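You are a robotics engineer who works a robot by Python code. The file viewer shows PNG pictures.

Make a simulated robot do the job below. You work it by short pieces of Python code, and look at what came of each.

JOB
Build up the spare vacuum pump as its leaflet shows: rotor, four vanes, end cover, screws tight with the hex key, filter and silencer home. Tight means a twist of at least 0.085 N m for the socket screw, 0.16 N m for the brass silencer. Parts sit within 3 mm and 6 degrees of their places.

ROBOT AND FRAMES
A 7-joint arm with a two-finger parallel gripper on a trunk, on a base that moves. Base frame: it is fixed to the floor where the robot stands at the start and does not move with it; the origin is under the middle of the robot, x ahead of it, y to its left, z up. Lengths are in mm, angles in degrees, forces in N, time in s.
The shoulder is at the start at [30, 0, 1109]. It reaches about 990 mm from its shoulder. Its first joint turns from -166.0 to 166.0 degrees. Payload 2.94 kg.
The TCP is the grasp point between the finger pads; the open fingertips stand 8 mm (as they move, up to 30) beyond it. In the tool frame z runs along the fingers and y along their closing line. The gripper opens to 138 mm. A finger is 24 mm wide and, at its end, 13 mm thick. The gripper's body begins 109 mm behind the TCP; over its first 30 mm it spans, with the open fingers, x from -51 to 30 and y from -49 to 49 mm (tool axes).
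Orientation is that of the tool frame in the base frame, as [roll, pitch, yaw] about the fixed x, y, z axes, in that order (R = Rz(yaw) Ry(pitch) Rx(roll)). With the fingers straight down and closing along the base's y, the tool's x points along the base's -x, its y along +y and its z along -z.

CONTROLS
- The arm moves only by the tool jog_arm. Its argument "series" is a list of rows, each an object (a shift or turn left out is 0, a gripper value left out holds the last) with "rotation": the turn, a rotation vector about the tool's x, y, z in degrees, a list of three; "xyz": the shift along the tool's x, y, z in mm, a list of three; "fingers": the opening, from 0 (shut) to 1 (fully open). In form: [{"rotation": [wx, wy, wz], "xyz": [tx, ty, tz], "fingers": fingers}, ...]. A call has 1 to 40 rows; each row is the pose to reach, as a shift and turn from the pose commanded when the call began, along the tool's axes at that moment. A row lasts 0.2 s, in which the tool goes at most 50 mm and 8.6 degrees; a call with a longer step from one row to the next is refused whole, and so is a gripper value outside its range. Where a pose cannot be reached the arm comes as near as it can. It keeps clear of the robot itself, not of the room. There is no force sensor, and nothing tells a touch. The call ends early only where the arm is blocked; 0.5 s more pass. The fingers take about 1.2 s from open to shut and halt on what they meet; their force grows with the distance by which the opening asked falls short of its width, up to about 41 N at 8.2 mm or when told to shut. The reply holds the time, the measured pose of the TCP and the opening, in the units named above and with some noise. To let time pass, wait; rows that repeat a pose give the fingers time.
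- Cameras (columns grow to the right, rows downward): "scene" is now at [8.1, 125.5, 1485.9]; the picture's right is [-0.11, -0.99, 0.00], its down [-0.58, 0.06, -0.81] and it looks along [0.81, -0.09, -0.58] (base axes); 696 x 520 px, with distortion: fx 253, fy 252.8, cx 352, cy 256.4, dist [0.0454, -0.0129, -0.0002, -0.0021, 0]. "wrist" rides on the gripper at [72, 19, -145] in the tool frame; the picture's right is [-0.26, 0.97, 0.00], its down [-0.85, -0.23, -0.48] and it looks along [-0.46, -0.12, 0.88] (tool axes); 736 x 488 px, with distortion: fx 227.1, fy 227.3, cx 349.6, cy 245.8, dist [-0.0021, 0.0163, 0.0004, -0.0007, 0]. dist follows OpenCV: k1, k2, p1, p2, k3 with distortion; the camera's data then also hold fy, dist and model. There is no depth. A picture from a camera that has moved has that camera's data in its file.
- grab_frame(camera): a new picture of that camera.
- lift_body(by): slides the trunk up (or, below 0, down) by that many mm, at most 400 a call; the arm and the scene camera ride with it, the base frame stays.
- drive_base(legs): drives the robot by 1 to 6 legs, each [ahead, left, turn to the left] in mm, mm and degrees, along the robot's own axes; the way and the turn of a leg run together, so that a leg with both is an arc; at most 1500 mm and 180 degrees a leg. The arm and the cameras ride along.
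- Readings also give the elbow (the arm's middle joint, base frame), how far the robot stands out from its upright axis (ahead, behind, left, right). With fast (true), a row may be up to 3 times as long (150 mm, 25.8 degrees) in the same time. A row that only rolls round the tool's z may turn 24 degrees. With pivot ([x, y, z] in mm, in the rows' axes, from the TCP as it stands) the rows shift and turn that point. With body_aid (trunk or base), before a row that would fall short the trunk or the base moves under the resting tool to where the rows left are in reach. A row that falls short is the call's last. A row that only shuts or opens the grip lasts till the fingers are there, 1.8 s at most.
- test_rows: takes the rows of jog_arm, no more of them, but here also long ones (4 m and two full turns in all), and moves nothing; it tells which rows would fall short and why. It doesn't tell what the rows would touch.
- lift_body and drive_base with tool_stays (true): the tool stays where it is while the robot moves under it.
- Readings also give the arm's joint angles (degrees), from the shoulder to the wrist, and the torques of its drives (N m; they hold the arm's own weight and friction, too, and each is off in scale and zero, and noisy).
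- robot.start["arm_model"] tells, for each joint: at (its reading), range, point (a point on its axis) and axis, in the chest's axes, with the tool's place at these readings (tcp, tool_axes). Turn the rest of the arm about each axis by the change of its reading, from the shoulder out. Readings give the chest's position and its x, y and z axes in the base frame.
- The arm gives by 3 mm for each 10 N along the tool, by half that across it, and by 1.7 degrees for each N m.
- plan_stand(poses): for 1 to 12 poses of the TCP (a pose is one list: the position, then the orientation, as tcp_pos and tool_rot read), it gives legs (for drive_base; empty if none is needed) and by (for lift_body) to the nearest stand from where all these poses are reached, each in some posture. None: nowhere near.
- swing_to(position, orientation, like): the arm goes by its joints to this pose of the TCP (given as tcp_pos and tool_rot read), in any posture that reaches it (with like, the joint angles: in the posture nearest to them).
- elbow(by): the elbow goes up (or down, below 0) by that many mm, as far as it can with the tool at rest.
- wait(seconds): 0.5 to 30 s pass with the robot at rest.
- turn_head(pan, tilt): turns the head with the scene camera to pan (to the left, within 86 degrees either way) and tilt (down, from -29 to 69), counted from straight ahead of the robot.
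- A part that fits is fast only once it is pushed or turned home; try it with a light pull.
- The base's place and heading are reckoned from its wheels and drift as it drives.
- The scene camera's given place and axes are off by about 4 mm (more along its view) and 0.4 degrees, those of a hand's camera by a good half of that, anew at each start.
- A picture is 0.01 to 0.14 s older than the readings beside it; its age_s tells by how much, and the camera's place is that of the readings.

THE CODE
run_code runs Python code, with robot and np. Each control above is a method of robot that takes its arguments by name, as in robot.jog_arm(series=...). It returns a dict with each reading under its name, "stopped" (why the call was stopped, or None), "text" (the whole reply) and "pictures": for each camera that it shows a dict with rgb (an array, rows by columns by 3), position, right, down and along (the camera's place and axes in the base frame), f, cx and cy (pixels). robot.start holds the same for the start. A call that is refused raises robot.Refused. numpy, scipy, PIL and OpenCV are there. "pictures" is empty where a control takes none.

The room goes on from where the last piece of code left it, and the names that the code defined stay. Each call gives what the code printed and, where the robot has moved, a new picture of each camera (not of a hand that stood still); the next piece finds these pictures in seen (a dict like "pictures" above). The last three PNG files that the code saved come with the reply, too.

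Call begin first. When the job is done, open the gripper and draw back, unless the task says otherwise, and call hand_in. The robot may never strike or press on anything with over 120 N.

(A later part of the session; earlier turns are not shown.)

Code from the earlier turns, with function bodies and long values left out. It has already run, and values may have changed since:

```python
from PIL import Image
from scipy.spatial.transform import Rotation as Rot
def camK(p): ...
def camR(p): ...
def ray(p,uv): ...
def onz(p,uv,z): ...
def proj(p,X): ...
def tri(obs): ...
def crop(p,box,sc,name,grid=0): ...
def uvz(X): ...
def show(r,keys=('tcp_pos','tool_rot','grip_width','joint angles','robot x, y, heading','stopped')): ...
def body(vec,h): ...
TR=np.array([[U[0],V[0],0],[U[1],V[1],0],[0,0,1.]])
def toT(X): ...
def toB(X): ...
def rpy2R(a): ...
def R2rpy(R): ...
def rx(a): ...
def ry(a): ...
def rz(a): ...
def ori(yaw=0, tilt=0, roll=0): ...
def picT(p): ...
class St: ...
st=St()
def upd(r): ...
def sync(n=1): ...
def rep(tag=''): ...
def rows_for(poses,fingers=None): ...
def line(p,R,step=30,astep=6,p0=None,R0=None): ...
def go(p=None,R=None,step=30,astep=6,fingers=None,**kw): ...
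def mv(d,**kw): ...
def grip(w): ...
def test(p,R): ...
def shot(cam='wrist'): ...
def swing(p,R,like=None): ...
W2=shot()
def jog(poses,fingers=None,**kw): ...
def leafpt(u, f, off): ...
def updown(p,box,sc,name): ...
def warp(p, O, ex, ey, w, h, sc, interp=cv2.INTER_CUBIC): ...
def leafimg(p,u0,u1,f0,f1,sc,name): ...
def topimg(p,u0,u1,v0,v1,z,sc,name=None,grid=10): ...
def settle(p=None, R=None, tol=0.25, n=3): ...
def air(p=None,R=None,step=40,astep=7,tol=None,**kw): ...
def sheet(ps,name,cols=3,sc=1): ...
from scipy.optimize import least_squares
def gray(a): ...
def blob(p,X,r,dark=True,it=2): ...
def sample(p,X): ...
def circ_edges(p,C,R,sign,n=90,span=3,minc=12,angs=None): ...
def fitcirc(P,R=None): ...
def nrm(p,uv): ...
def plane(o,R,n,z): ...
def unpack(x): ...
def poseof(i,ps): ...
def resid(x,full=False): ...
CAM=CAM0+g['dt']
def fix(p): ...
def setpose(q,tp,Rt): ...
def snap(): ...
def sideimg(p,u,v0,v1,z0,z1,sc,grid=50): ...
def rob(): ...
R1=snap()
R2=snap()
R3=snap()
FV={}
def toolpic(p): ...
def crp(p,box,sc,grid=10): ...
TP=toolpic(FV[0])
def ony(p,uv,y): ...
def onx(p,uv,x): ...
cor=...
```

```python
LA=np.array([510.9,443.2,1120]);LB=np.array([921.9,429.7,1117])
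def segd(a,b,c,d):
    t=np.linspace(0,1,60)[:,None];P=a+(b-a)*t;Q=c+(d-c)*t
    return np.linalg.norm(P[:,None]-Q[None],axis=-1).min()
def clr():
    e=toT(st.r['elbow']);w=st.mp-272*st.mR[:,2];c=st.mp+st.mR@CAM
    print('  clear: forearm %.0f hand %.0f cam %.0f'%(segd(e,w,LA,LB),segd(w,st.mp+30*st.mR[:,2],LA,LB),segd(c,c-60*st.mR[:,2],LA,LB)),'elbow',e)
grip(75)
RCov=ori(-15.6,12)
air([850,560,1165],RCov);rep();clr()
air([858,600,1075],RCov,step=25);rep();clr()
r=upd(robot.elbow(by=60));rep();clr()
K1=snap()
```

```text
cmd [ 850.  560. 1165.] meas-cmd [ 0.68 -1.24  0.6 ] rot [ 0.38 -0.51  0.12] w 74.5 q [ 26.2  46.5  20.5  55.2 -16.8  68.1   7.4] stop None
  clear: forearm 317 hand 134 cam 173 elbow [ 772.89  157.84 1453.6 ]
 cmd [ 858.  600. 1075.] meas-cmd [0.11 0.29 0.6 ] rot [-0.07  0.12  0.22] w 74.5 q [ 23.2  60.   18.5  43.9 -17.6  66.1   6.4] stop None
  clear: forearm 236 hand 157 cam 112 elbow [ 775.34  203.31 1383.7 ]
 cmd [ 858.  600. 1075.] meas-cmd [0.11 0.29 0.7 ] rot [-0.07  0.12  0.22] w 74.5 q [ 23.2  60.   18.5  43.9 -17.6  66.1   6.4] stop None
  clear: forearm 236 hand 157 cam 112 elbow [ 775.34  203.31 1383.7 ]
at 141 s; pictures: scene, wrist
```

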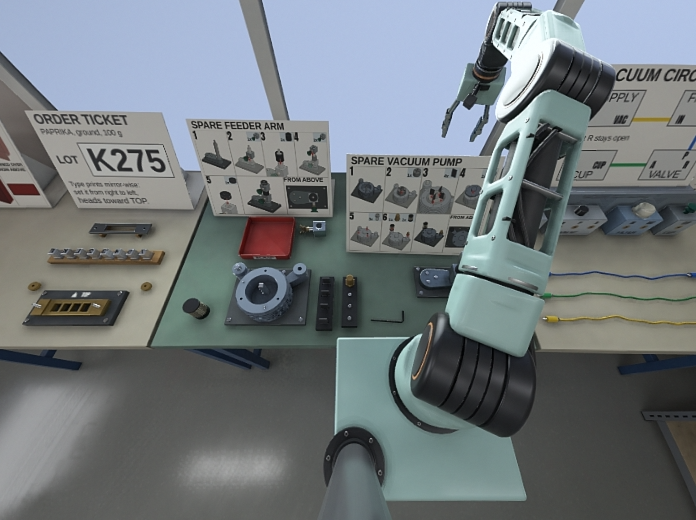

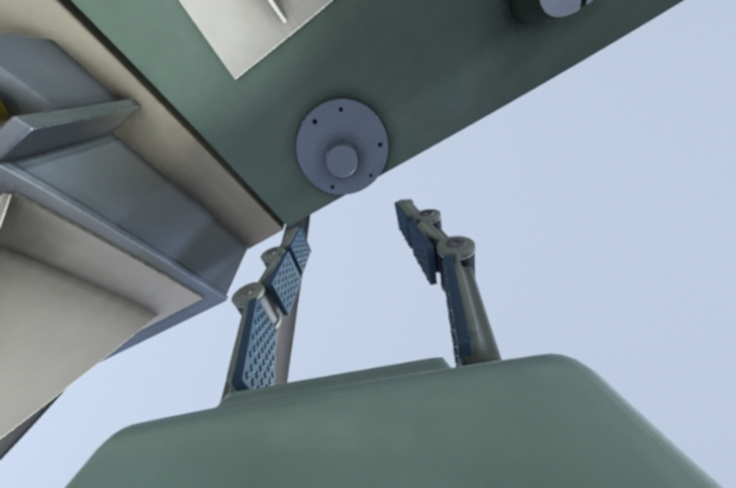

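```python
air([861,608,970],RCov,step=25);rep();clr()
K2=snap()
def holes_tri(ps_,guess,r):
    out=[]
    for X in guess:
        ob=[]
        for p in ps_:
            b=blob(p,X,r,it=4)
            if b: ob.append((p,proj(p,b[0])))
        out.append(tri(ob))
    return out
hs=holes_tri([R2,R3,K1,K2],[[807,625,862],[841,659,862],[901,644,862],[870,554,862],[834,560,862]],3)
for h in hs: print(h)
zc=np.mean([h[0][2] for h in hs])
for p in (R2,R3,K1,K2): print(fitcirc(circ_edges(p,[860.5,607,zc],65.4,0,span=4,minc=3)))
sheet([topimg(p,820,900,570,650,882,7) for p in(R2,R3,K1,K2)],'a.png',2)
```

```text
cmd [861. 608. 970.] meas-cmd [ 1.54 -1.12  0.  ] rot [-0.1   0.03 -0.2 ] w 74.5 q [ 23.5  68.5  19.   44.7 -20.7  57.3   8.2] stop None
  clear: forearm 148 hand 142 cam 78 elbow [ 783.78  219.04 1334.6 ]
(array([807.7 , 624.35, 861.5 ]), array([0.13, 1.31, 0.7 , 1.41]))
(array([839.42, 657.57, 862.08]), array([0.17, 1.11, 0.5 , 1.27]))
(array([899.51, 641.97, 863.44]), array([0.41, 0.77, 0.53, 0.96]))
(array([869.46, 553.24, 862.96]), array([0.47, 1.28, 0.71, 1.32]))
(array([832.91, 558.89, 862.27]), array([0.54, 1.3 , 0.73, 1.5 ]))
(array([858.45, 606.6 ,  65.61]), np.float64(0.2760992284157098))
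(array([858.07, 605.73,  65.66]), np.float64(0.22564650751572657))
(array([858.84, 606.98,  65.41]), np.float64(0.18245790628425596))
(array([860.25, 606.65,  65.11]), np.float64(0.1332240924880992))
at 144 s; pictures: scene, wrist, a.png
```

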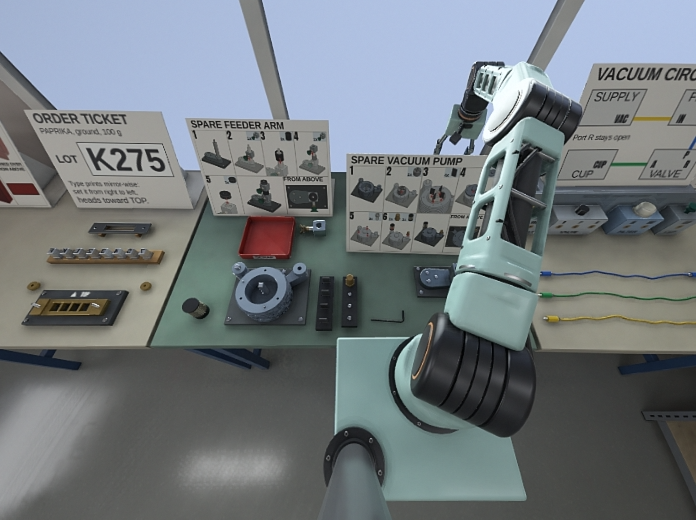

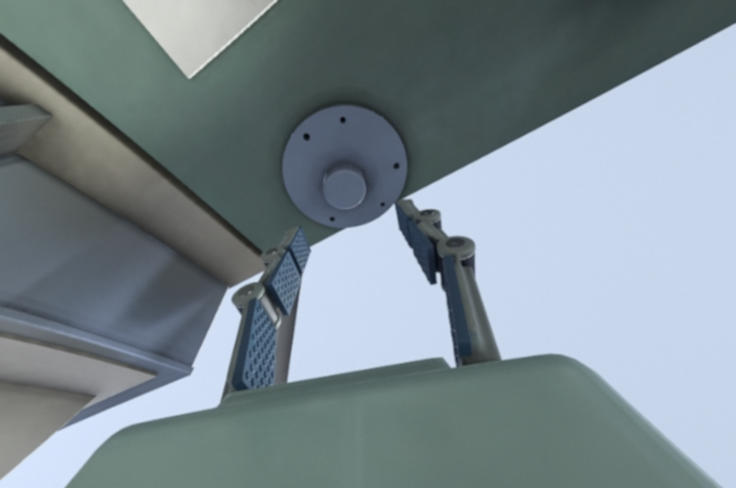

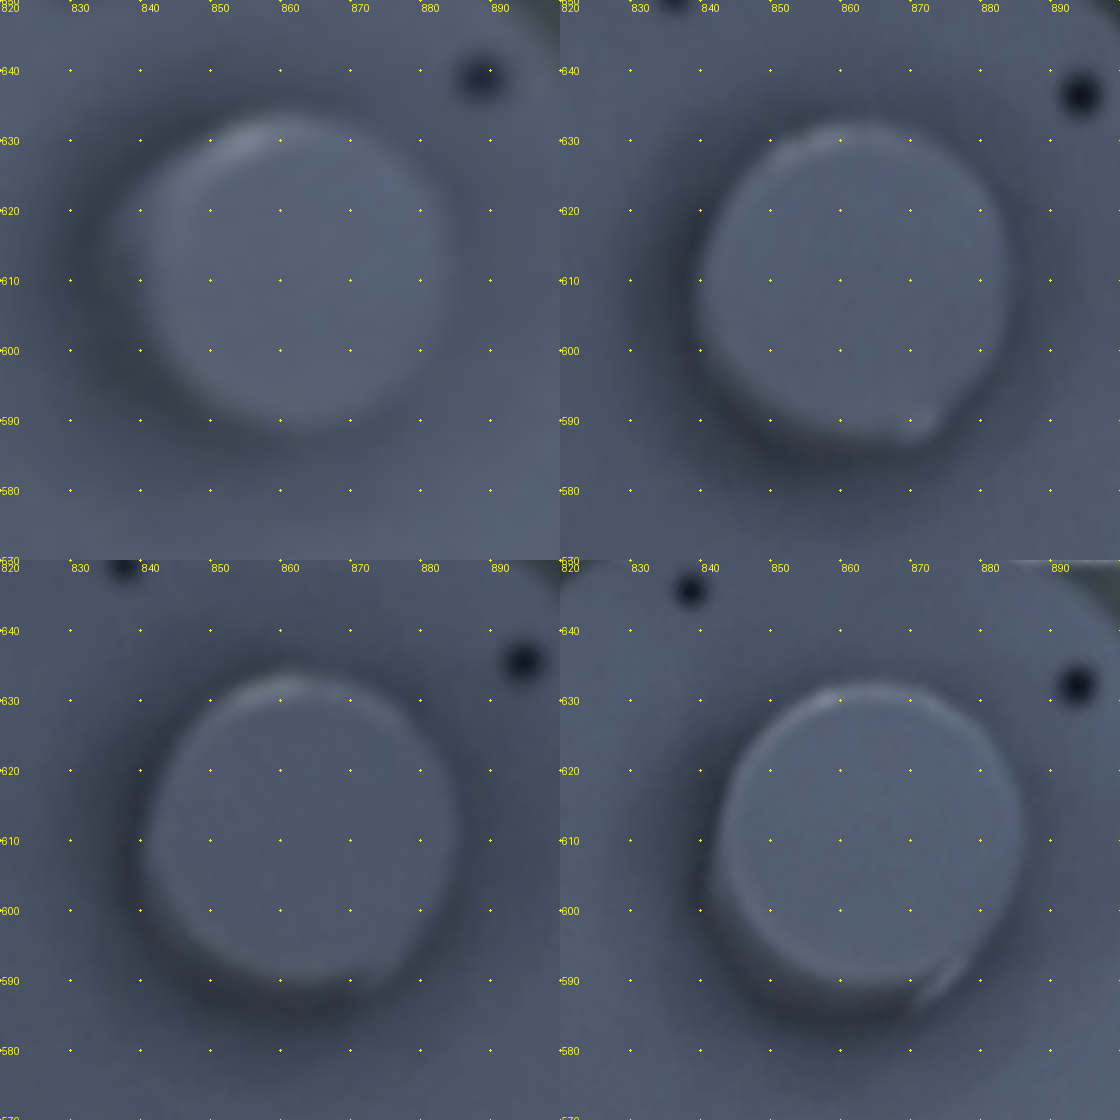

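```python
grip(62)
Pg=np.array([863.3,611,875])-20*RCov[:,2]
air(Pg+[0,0,28],RCov,step=20,tol=0.8);rep();clr()
go(Pg,RCov,step=8);rep();clr()
K3=snap();print(K3['tp']-Pg)
Image.fromarray(crp(K3,(250,120,450,300),5,0)).save('a.png')
```

```text
cmd [862.18 606.99 922.56] meas-cmd [-0.42 -0.47  0.74] rot [-0.32 -0.01 -0.02] w 61.6 q [ 23.2  72.6  18.1  44.2 -20.7  53.8   7.8] stop None
  clear: forearm 108 hand 133 cam 73 elbow [ 786.93  226.9  1306.  ]
 cmd [862.18 606.99 894.56] meas-cmd [ 0.15 -2.16 -1.46] rot [-0.32 -0.01 -0.02] w 61.6 q [ 23.   75.3  17.6  43.4 -20.8  51.7   7.7] stop None
  clear: forearm 83 hand 126 cam 82 elbow [ 786.3   226.26 1289.3 ]
[ 0.39 -1.94 -1.29]
at 149 s; pictures: scene, wrist, _c.png, a.png
```

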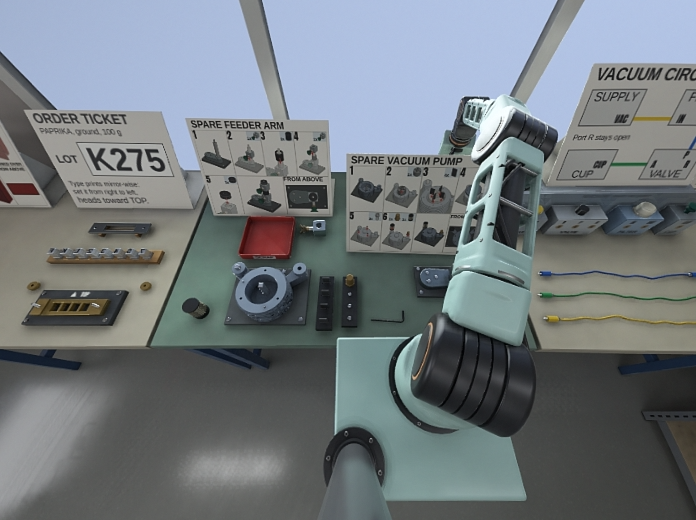

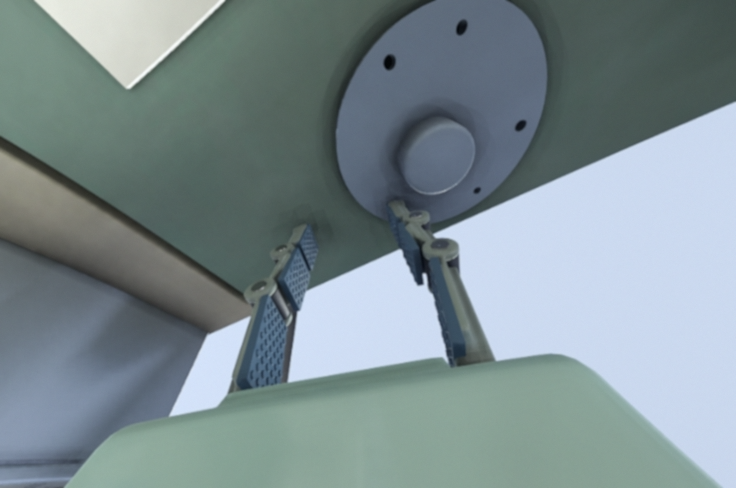

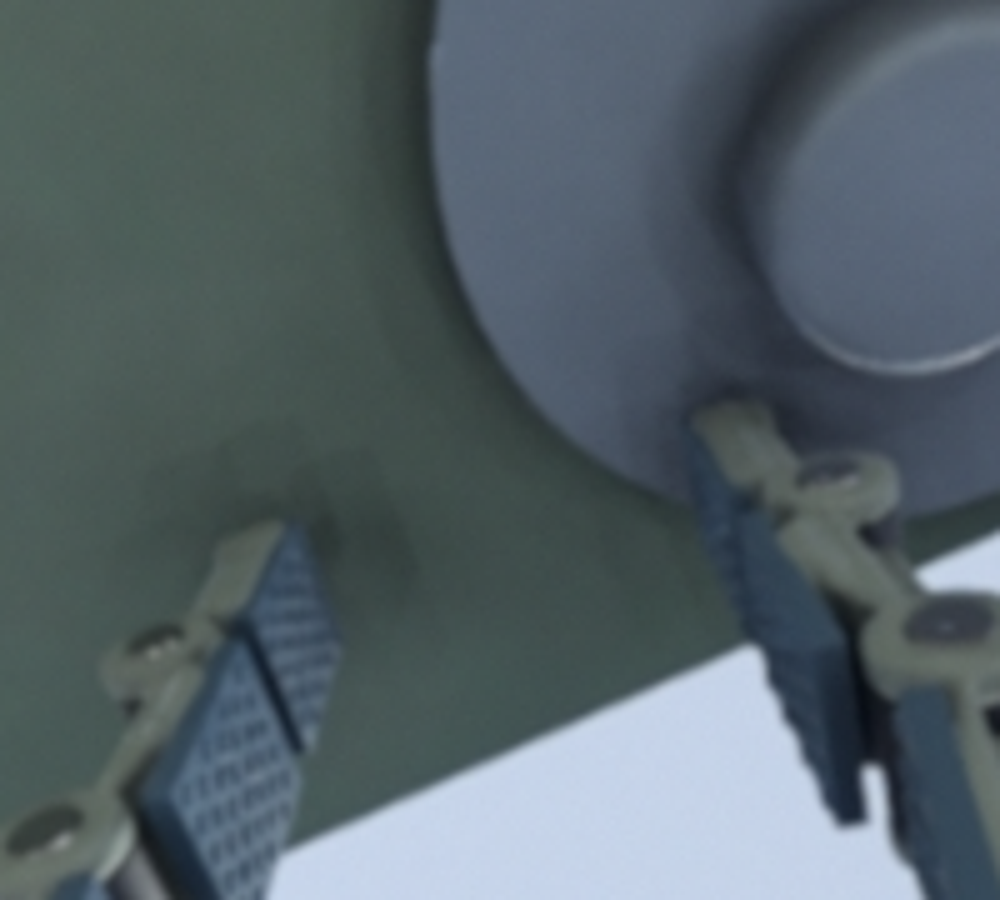

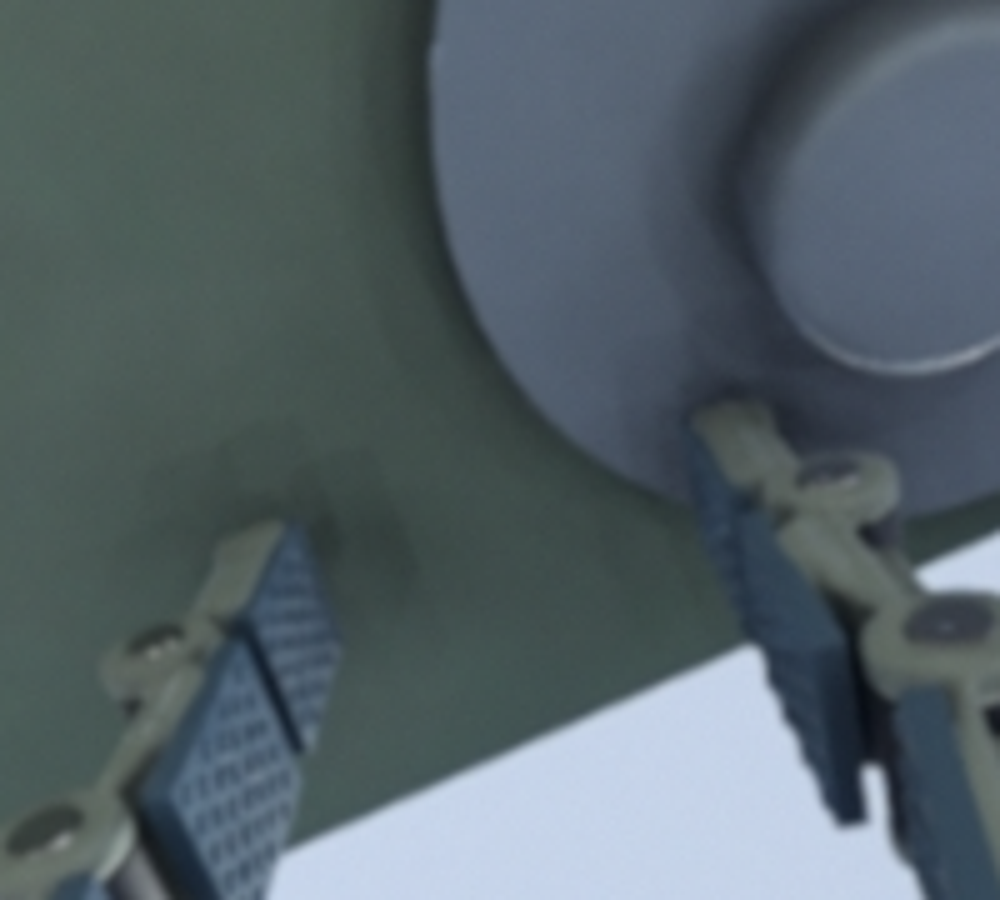

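```python
print('foot corner',onz(K3,(128,90),859),onz(K2,(190,79),859),onz(K1,(236,79),859))
print('knob',onz(K3,(441,158),882),onz(K2,(345,189),882))
print('holes',[onz(K3,uv,862.4) for uv in[(390,62),(462,27),(521,125),(477,190)]])
print(st.r['text'])
Image.fromarray(np.hstack([np.array(topimg(p,700,1000,440,700,860,3,grid=20)) for p in (K2,K3)])).save('a.png')
```

```text
foot corner [923.26 472.73 859.  ] [924.44 473.09 859.  ] [923.04 472.33 859.  ]
knob [788.6  587.13 882.  ] [863.41 609.89 882.  ]
holes [array([794.04, 532.81, 862.4 ]), array([757.82, 539.3 , 862.4 ]), array([734.43, 604.23, 862.4 ]), array([766.98, 636.05, 862.4 ])]
time_s: 148.8
tcp_pos: [1398.9, -153.8, 893.3]
tool_rot: [-179.9, 11.7, -150.8]
grip_width: 61.6
joint angles: [22.9, 75.4, 17.6, 43.3, -20.8, 51.7, 7.7]
joint torques: [0.21, -22.88, 1.22, -5.56, -0.05, -0.29, 0.13]
elbow: [1076.6, -366.5, 1289.3]
trunk travel left (down, up): [-451.0, 3.0]
robot x, y, heading: [732.4, -531.5, 45.6]
stands out: [765.0, 283.0, 283.0, 283.0]
chest position: [734.5, -531.1, 1228.1]
chest axes: [[0.7001, 0.7141, 0.0], [-0.7141, 0.7001, 0.0], [0.0, 0.0, 1.0]]
head pan, tilt: [0.1, 60.0]
at 149 s; pictures: a.png
```

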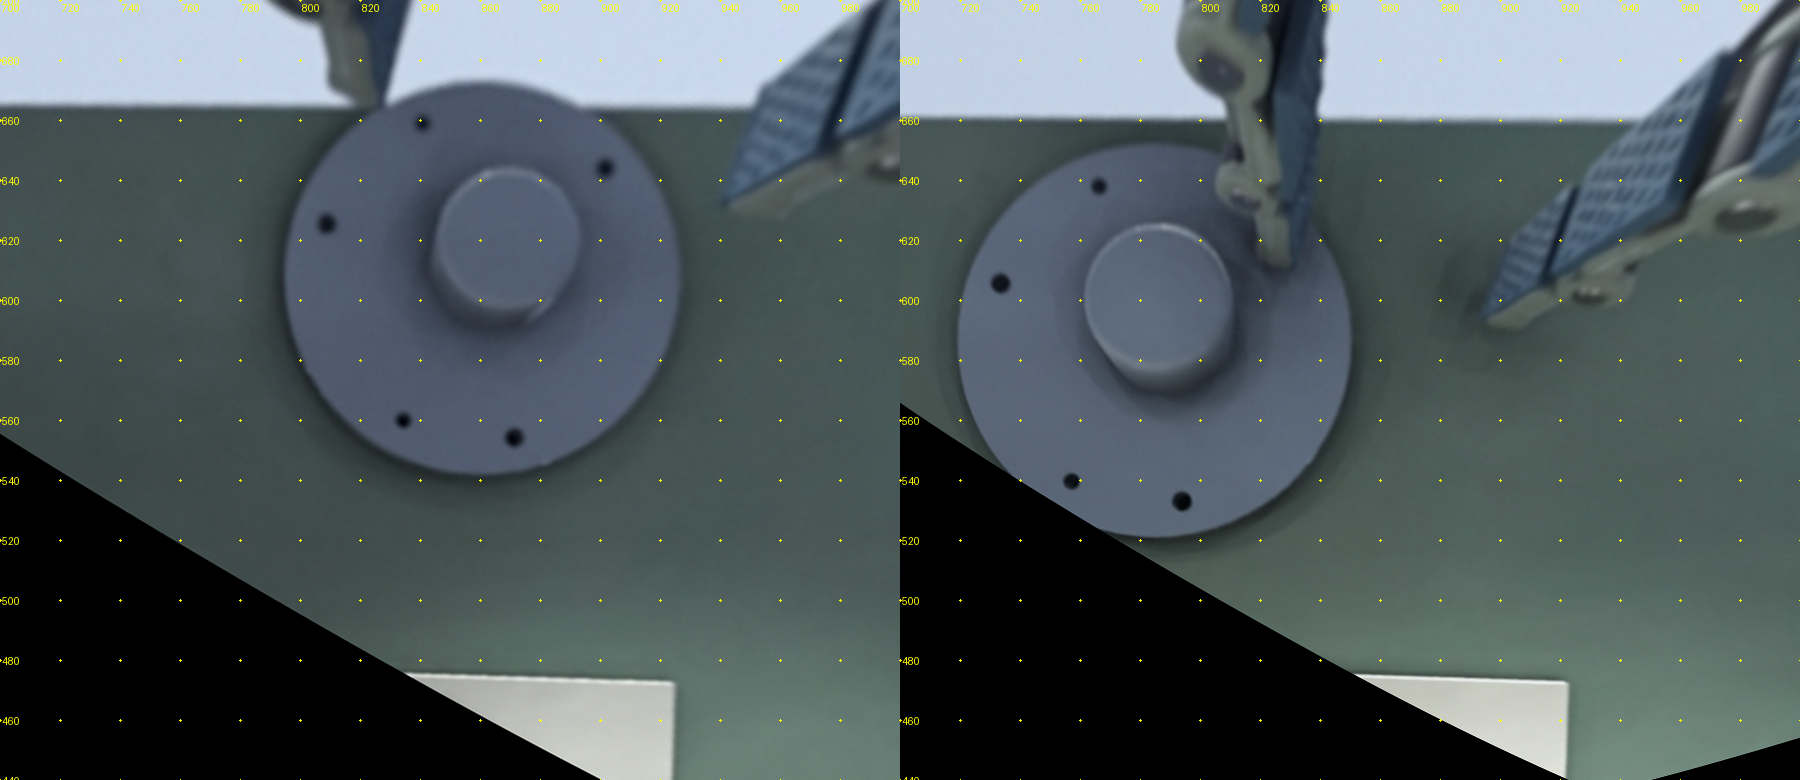

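```python
mv([0,0,40],step=20)
RCov=ori(-10.5,9)
Pg=np.array([788.6,588.5,875])-20*RCov[:,2]
air(Pg+[0,0,32],RCov,step=20,tol=0.8);rep();clr()
K4=snap()
print(fitcirc(circ_edges(K4,[785,585,862.4],65.4,0,span=4,minc=3)))
topimg(K4,740,840,540,640,882,8,'a.png')
```

```text
cmd [788.03 585.42 926.75] meas-cmd [-0.87  0.62  0.75] rot [-0.16  0.23  0.13] w 61.6 q [ 19.2  66.7  17.6  55.5 -20.3  51.5   9.7] stop None
  clear: forearm 117 hand 121 cam 55 elbow [ 759.93  223.84 1341.9 ]
(array([783.01, 585.86,  65.24]), np.float64(0.13945883948500182))
at 153 s; pictures: scene, wrist, a.png
```

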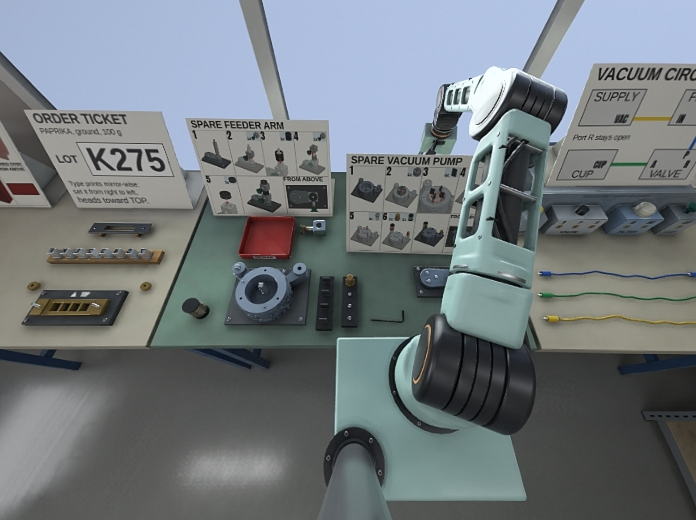

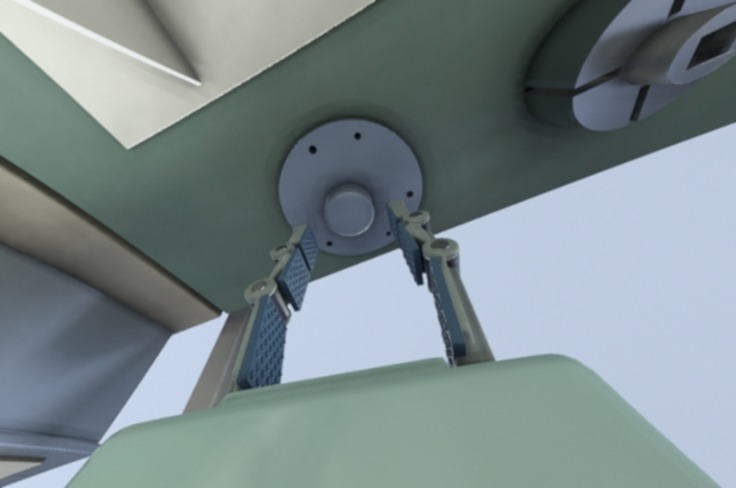

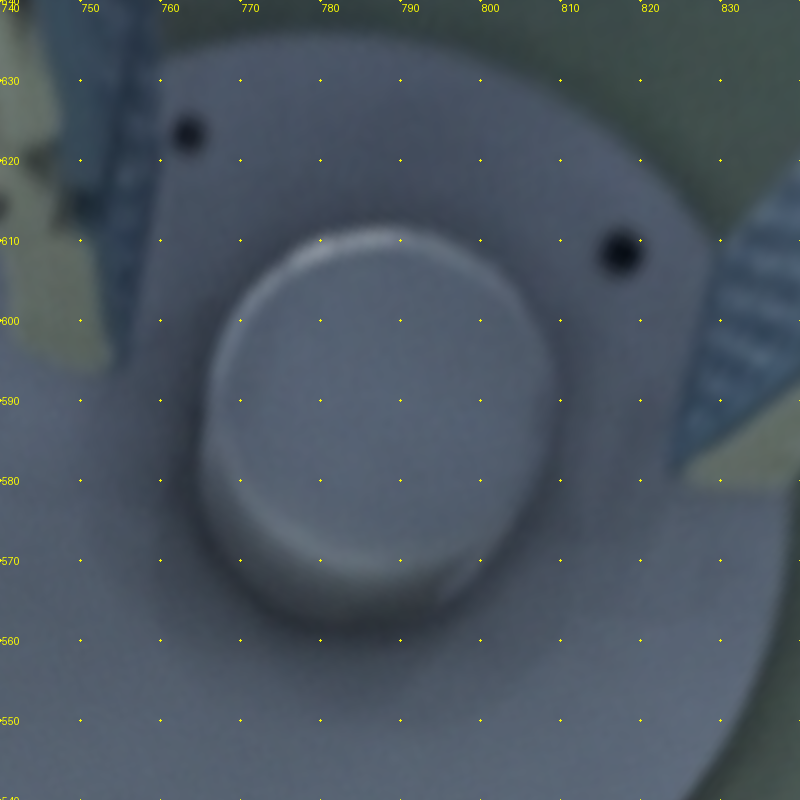

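```python
Pg=np.array([787.6,589.0,874.5])-20*RCov[:,2]
go(Pg,RCov,step=8);rep();clr()
K5=snap();c,_=fitcirc(circ_edges(K5,[783,586,862.4],65.4,0,span=4,minc=3));print(c,_)
if np.linalg.norm(c[:2]-[783,586])<3 and _<0.4:
    grip(0);rep();print(st.tq)
    K6=snap()
```

```text
cmd [787.03 585.92 894.25] meas-cmd [-1.56 -0.88 -1.55] rot [-0.16  0.23  0.13] w 61.6 q [ 18.6  69.9  16.8  54.9 -20.5  48.8  10. ] stop None
  clear: forearm 88 hand 115 cam 66 elbow [ 762.73  232.9  1318.5 ]
[784.55 585.99  65.  ] 0.14266405045061248
 cmd [787.03 585.92 894.25] meas-cmd [-1.14 -1.58  0.15] rot [-0.18  0.13  0.12] w 43.4 q [ 18.5  69.7  16.8  55.1 -20.6  48.7  10.2] stop None
[ -1.14 -21.72   1.94  -5.4    0.23  -0.1    0.07]
at 156 s; pictures: scene, wrist
```

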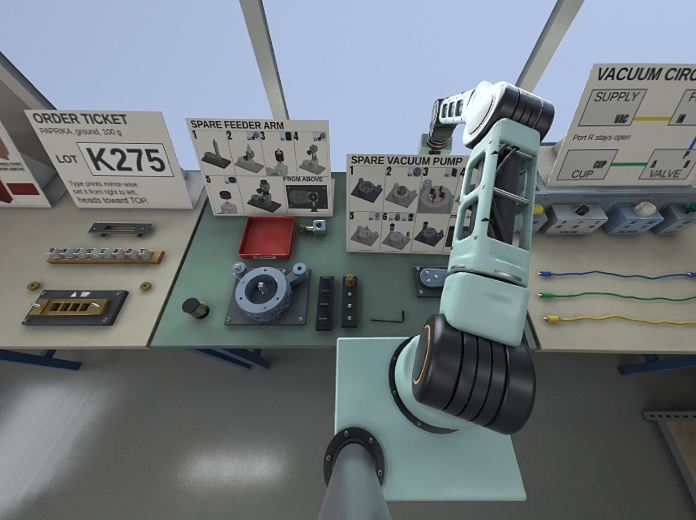

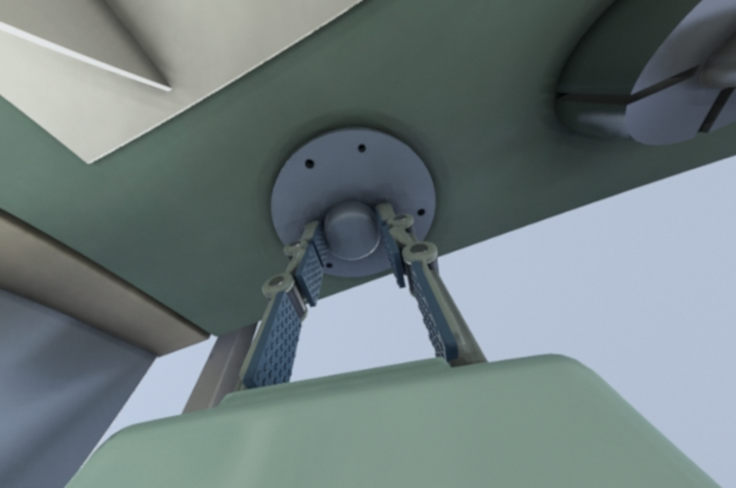

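```python
ZC=K6['tp'][2]
mv([0,0,25],step=8);mv([0,15,30],step=15);rep()
K7=snap()
print('change',np.abs(K7['rgb'][140:190,295:410].astype(int)-K6['rgb'][140:190,295:410]).mean())
go([787,602,1080],step=25);rep();clr()
go([780,565,1150],step=25);go([775,535,1200],step=25);rep()
go([700,250,1200],step=30);rep()
```

```text
cmd [787.03 600.92 949.25] meas-cmd [-2.68 -0.54 -0.15] rot [-0.2   0.04  0.1 ] w 43.4 q [ 17.8  67.5  17.4  49.7 -19.2  56.3   8.8] stop None
change 4.289449275362319
 cmd [ 787.  602. 1080.] meas-cmd [ 0.04 -1.74  0.9 ] rot [-0.2   0.04  0.  ] w 43.4 q [ 18.4  59.8  20.8  43.3 -19.4  70.5   7.6] stop None
  clear: forearm 243 hand 159 cam 120 elbow [ 749.94  208.81 1383.9 ]
 cmd [ 775.  535. 1200.] meas-cmd [ 1.74 -0.75  0.6 ] rot [-0.2   0.04  0.  ] w 43.4 q [ 22.2  40.9  22.1  58.7 -15.6  74.1   8.2] stop None
 cmd [ 700.  250. 1200.] meas-cmd [ 2.14 -0.06  0.4 ] rot [-0.2   0.04  0.  ] w 43.4 q [-22.8  -9.1 -26.8 123.7  -6.3  55.9  10.5] stop None
at 166 s; pictures: scene, wrist
```

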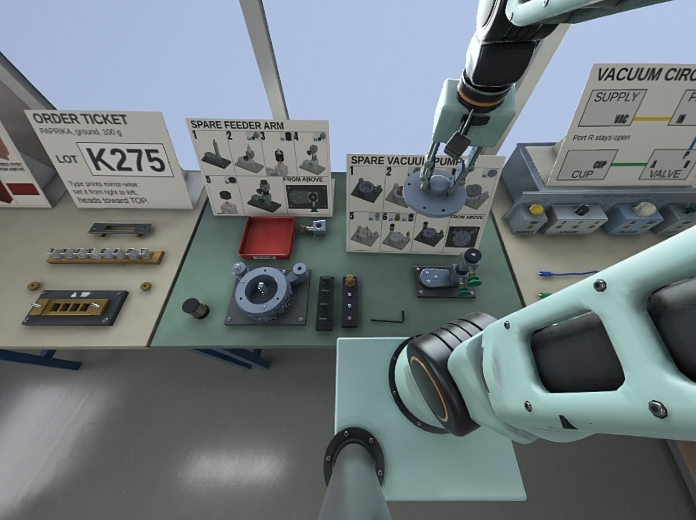

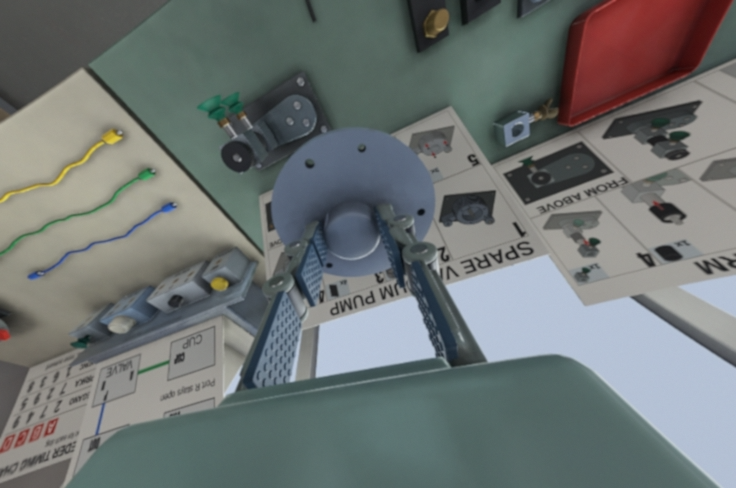

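```python
RCov2=ori(-10.5+49,9)
air([660,205,1050],RCov2);rep();print(toT(st.r['elbow']))
air([660,208,930],RCov2,step=25,tol=0.8);rep()
p=snap();topimg(p,500,850,50,330,853,3,'a.png',20)
```

```text
cmd [ 660.  205. 1050.] meas-cmd [-0.49  0.03  2.  ] rot [-0.2   0.09  0.13] w 43.4 q [-27.3   2.8 -33.6 142.7  16.1  29.6 -57.6] stop None
[ 656.38  -52.3  1586.3 ]
 cmd [660. 208. 930.] meas-cmd [ 0.49 -0.28  0.9 ] rot [ 0.21 -0.59 -0.39] w 43.4 q [   0.2   26.1   -5.5  144.9   75.     8.2 -116.6] stop None
at 173 s; pictures: scene, wrist, a.png
```

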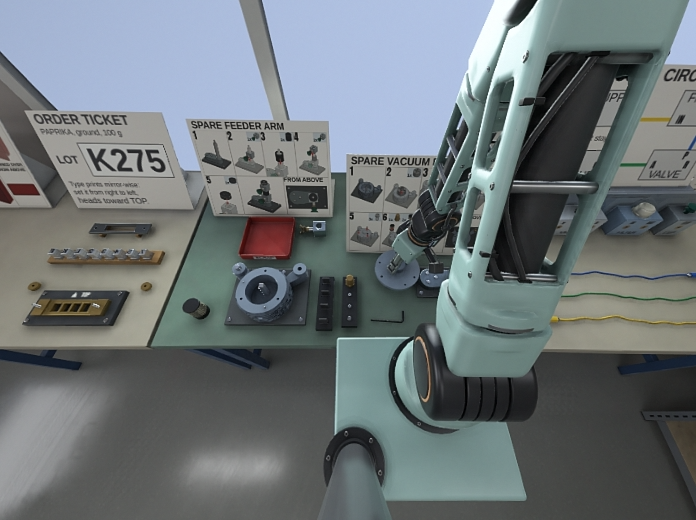

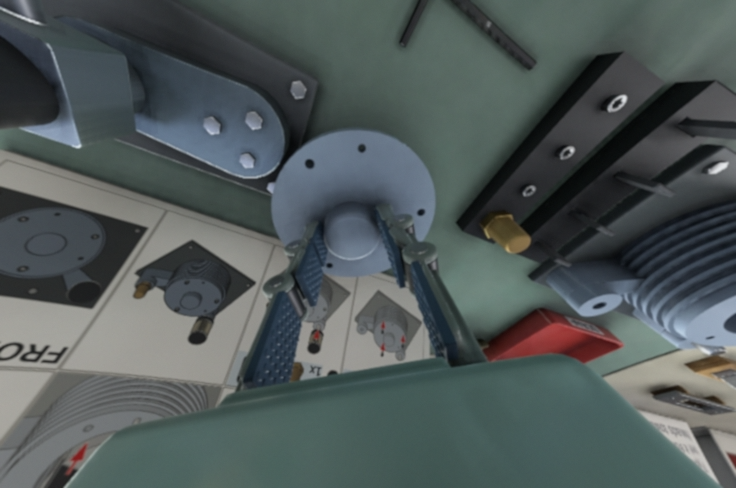

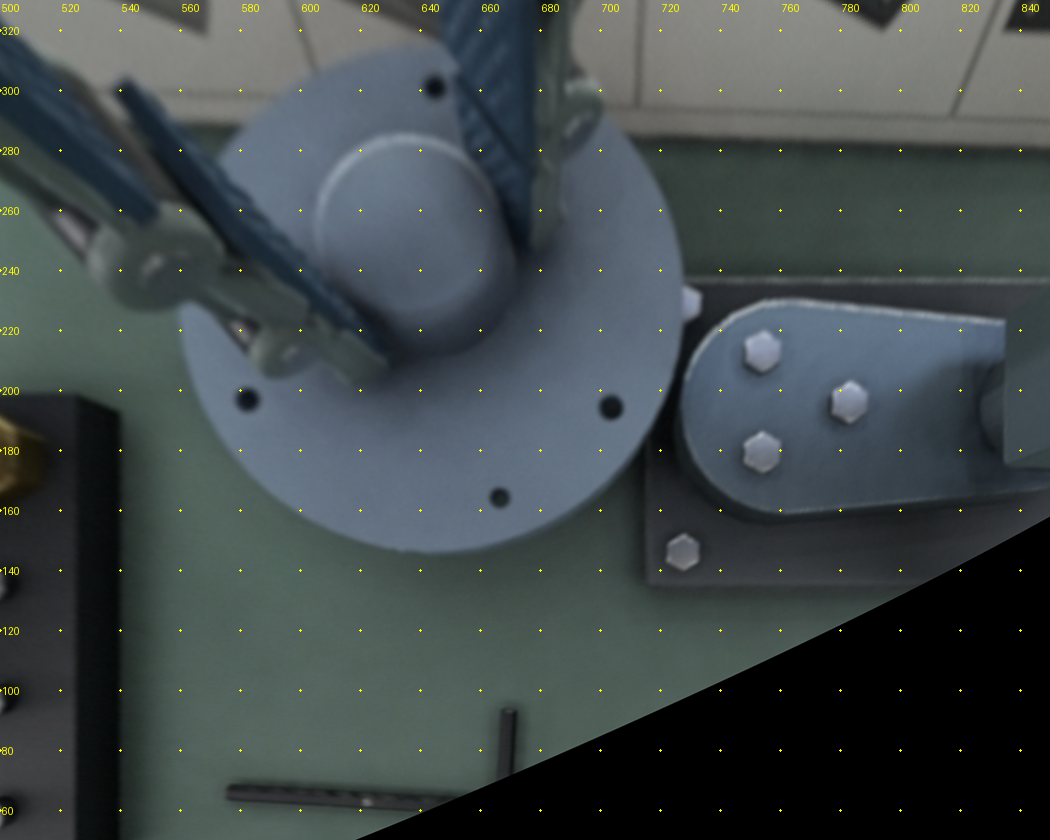

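```python
air([629,210,925],RCov2,step=15,tol=0.8);rep()
p=snap();print(p['tp'],ZC)
dz=ZC-p['tp'][2]
mv([0,0,dz+6],step=8);rep();p=snap();print(p['tp'])
mv([0,0,-6.5],step=2);rep();p=snap();print(p['tp'],st.tq)
```

```text
cmd [629. 210. 925.] meas-cmd [-0.97  1.21 -2.4 ] rot [0.03 0.28 0.03] w 43.4 q [   1.9   28.     2.2  144.1   82.3    4.9 -119.8] stop None
[628.8  211.35 922.98] 893.9268612342432
 cmd [629.   210.   901.95] meas-cmd [ 1.15  0.94 -2.25] rot [0.03 0.28 0.03] w 43.4 q [  23.4   36.1   24.5  143.4   63.8   -8.7 -105.8] stop None
[629.35 211.06 899.48]
 cmd [629.   210.   895.45] meas-cmd [-0.48  1.29 -0.85] rot [-0.03  0.36  0.05] w 43.4 q [  24.5   37.6   25.7  143.2   62.4  -10.1 -104.9] stop None
[629.19 211.94 894.57] [  0.09 -11.96   1.78  -0.85  -0.07   0.17   0.11]
at 180 s; pictures: scene, wrist
```

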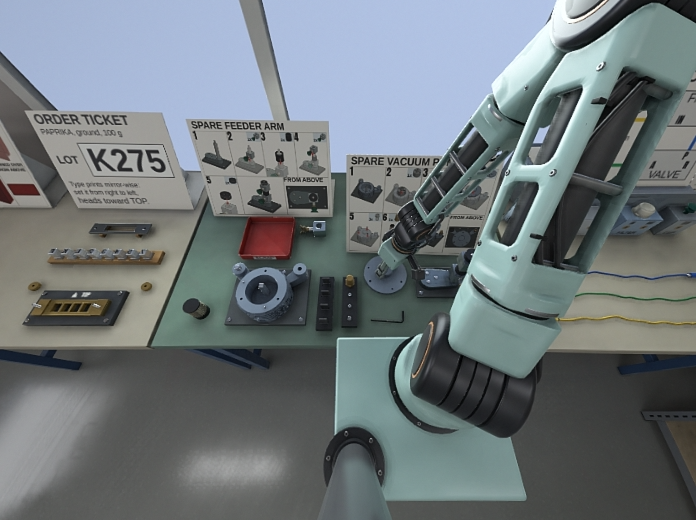

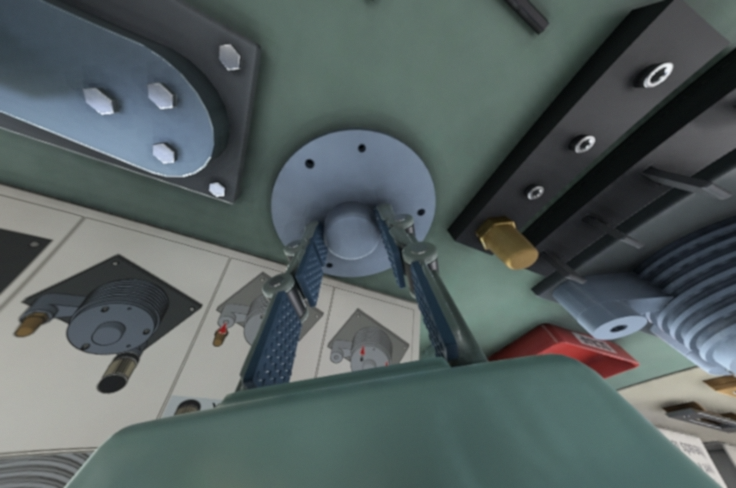

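```python
AM=robot.start['arm_model']
def fk(q):
    at=np.array(AM['at']);P=[np.array(x,float) for x in AM['point']];A=[np.array(x,float) for x in AM['axis']]
    R=np.eye(3);t=np.zeros(3);Ps=[];As=[]
    for i in range(7):
        Ps.append(R@P[i]+t);As.append(R@A[i])
        Ri=Rot.from_rotvec(A[i]/np.linalg.norm(A[i])*np.radians(q[i]-at[i])).as_matrix()
        t=R@(P[i]-Ri@P[i])+t;R=R@Ri
    return R@np.array(AM['tcp'])+t,R@np.array(AM['tool_axes']).T,np.array(Ps),np.array(As)
def jac():
    tcp,R,P,A=fk(st.q);C=TR.T@np.array(st.r['chest axes']).T
    return np.vstack([C@np.cross(A,(tcp-P)/1000).T,C@A.T])
def dforce(t0):
    # force on the tool (bench frame) from the change in drive torques
    J=jac()[:3];return np.linalg.lstsq(J.T,-(st.tq-t0),rcond=None)[0]
t0=st.tq.copy()
for i in range(4):
    mv([0,0,-1.2],step=2);p=snap();print(st.p[2],p['tp'],st.tq,dforce(t0))
    if dforce(t0)[2]>6: break
```

```text
894.2475229934719 [627.91 210.56 893.28] [  0.63 -11.28   1.63  -0.92  -0.15   0.51   0.05] [-0.06 -0.31  2.59]
893.0475229934718 [627.9  210.54 893.24] [ -0.05 -10.36   0.95  -0.57  -0.05   0.11   0.1 ] [-0.12 -0.31  6.46]
at 182 s; pictures: scene, wrist
```

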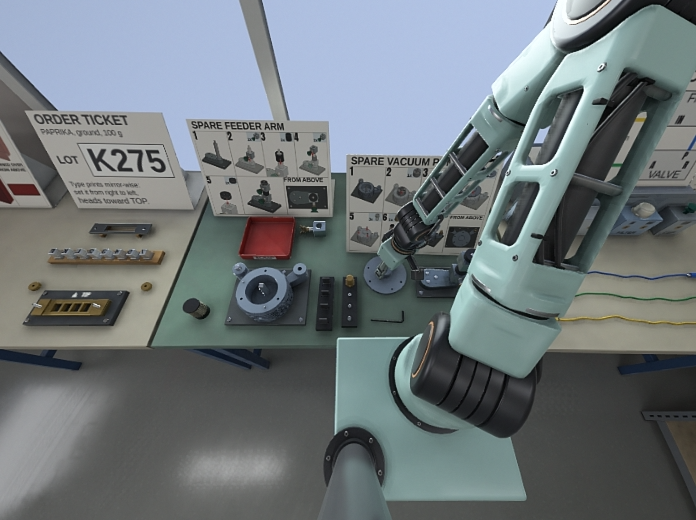

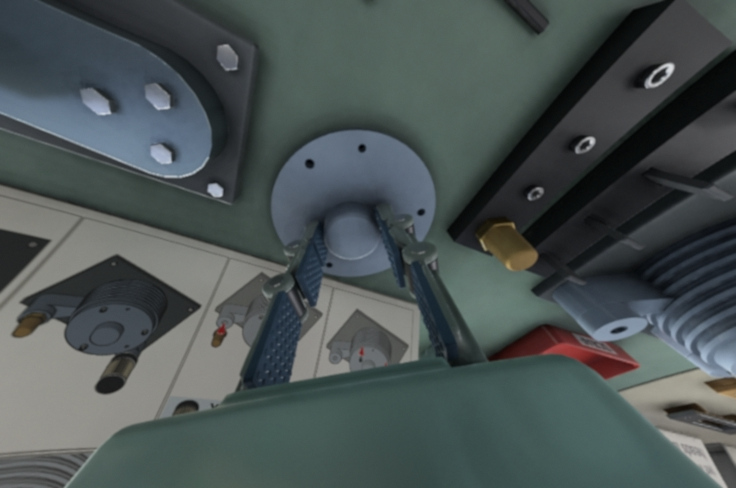

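```python
grip(65);mv([0,0,40],step=15)
p=snap();print(fitcirc(circ_edges(p,[627,207,862.4],65.4,0,span=4,minc=3)))
air([620,240,1100],ori(30,5));air([600,330,1200],ori(45,0))
air([596,560,1190],ori(90,0));rep();clr()
grip(50)
air([595,569,1030],ori(90,0),step=25);rep();clr()
upd(robot.elbow(by=60));clr()
Q1=snap()
```

```text
(array([624.47, 209.25,  65.05]), np.float64(0.09092916960103992))
 cmd [ 596.  560. 1190.] meas-cmd [-1.3   0.84  0.  ] rot [-0.1 -0.4  0.1] w 64.9 q [-10.8  59.8 -26.   24.8  22.2  97.6 -89.3] stop None
  clear: forearm 308 hand 127 cam 237 elbow [ 612.02  218.37 1384.9 ]
 cmd [ 595.  569. 1030.] meas-cmd [ 0.1 -0.1 -0.7] rot [-0.2  0.3  0.1] w 49.4 q [-14.7  63.3 -26.1  46.4  24.3  74.4 -94. ] stop None
  clear: forearm 202 hand 129 cam 125 elbow [ 587.54  222.95 1363.5 ]
  clear: forearm 204 hand 129 cam 125 elbow [ 595.94  225.6  1370.1 ]
at 195 s; pictures: scene, wrist
```

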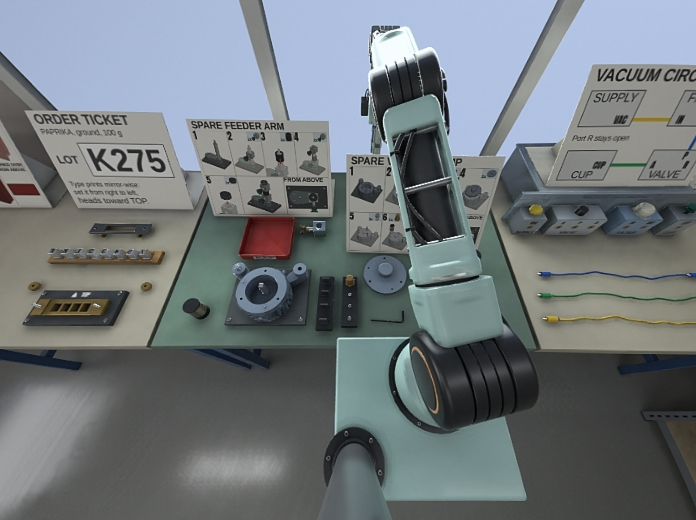

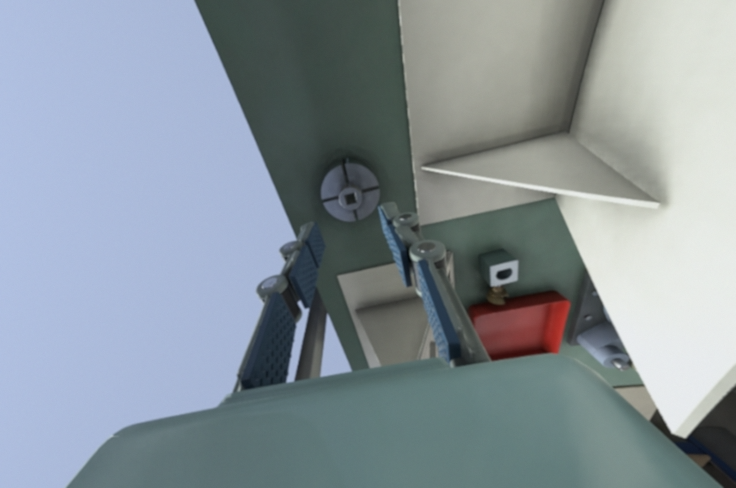

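```python
QV=[Q1]
for P,y in [([545,572,985],90),([650,572,985],90),([596,580,975],60),([595,569,975],90)]:
    air(P,ori(y,0),step=25);QV.append(snap());clr()
def multicirc(ps_,C,R,sign,span=3,minc=5,n=60):
    E=[nrm(p,proj(p,circ_edges(p,C,R,sign,n=n,span=span,minc=minc))) for p in ps_]
    def f(x):
        r=[]
        for i,(p,e) in enumerate(zip(ps_,E)):
            X=plane(p['position']+x[4+3*i:7+3*i],camR(p),e,x[2]);d=(np.hypot(*(X[:,:2]-x[:2]).T)-x[3])/0.2
            r.append(np.sign(d)*np.sqrt(2*np.log1p(d*d/2)))
        return np.r_[np.concatenate(r),x[4:]/0.45]
    so=least_squares(f,np.r_[C,R,np.zeros(3*len(ps_))]);return so.x[:4],so.x[4:].reshape(-1,3)
c,off=multicirc(QV+[R1,R2,R3],[594.5,568.5,900],36,-1);print(c,off)
sheet([topimg(p,550,640,525,615,c[2],6) for p in QV]+[topimg(K5,550,640,525,615,c[2],6)],'a.png',3)
```

```text
clear: forearm 165 hand 130 cam 115 elbow [ 574.71  231.04 1342.8 ]
  clear: forearm 170 hand 131 cam 116 elbow [ 623.42  235.24 1357.6 ]
  clear: forearm 158 hand 139 cam 90 elbow [ 594.34  239.31 1332.2 ]
  clear: forearm 159 hand 128 cam 113 elbow [ 601.08  232.19 1348.1 ]
[592.03 569.54 891.58  36.53] [[ 0.54 -0.17 -0.35]
 [-0.04 -0.24  1.09]
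 [ 0.65 -0.45 -0.4 ]
 [ 0.1  -0.8   0.79]
 [-0.32  0.84  0.09]
 [-0.73 -0.51 -0.96]
 [-1.25  0.6   0.35]
 [ 1.05  0.73 -0.61]]
at 204 s; pictures: scene, wrist, a.png
```

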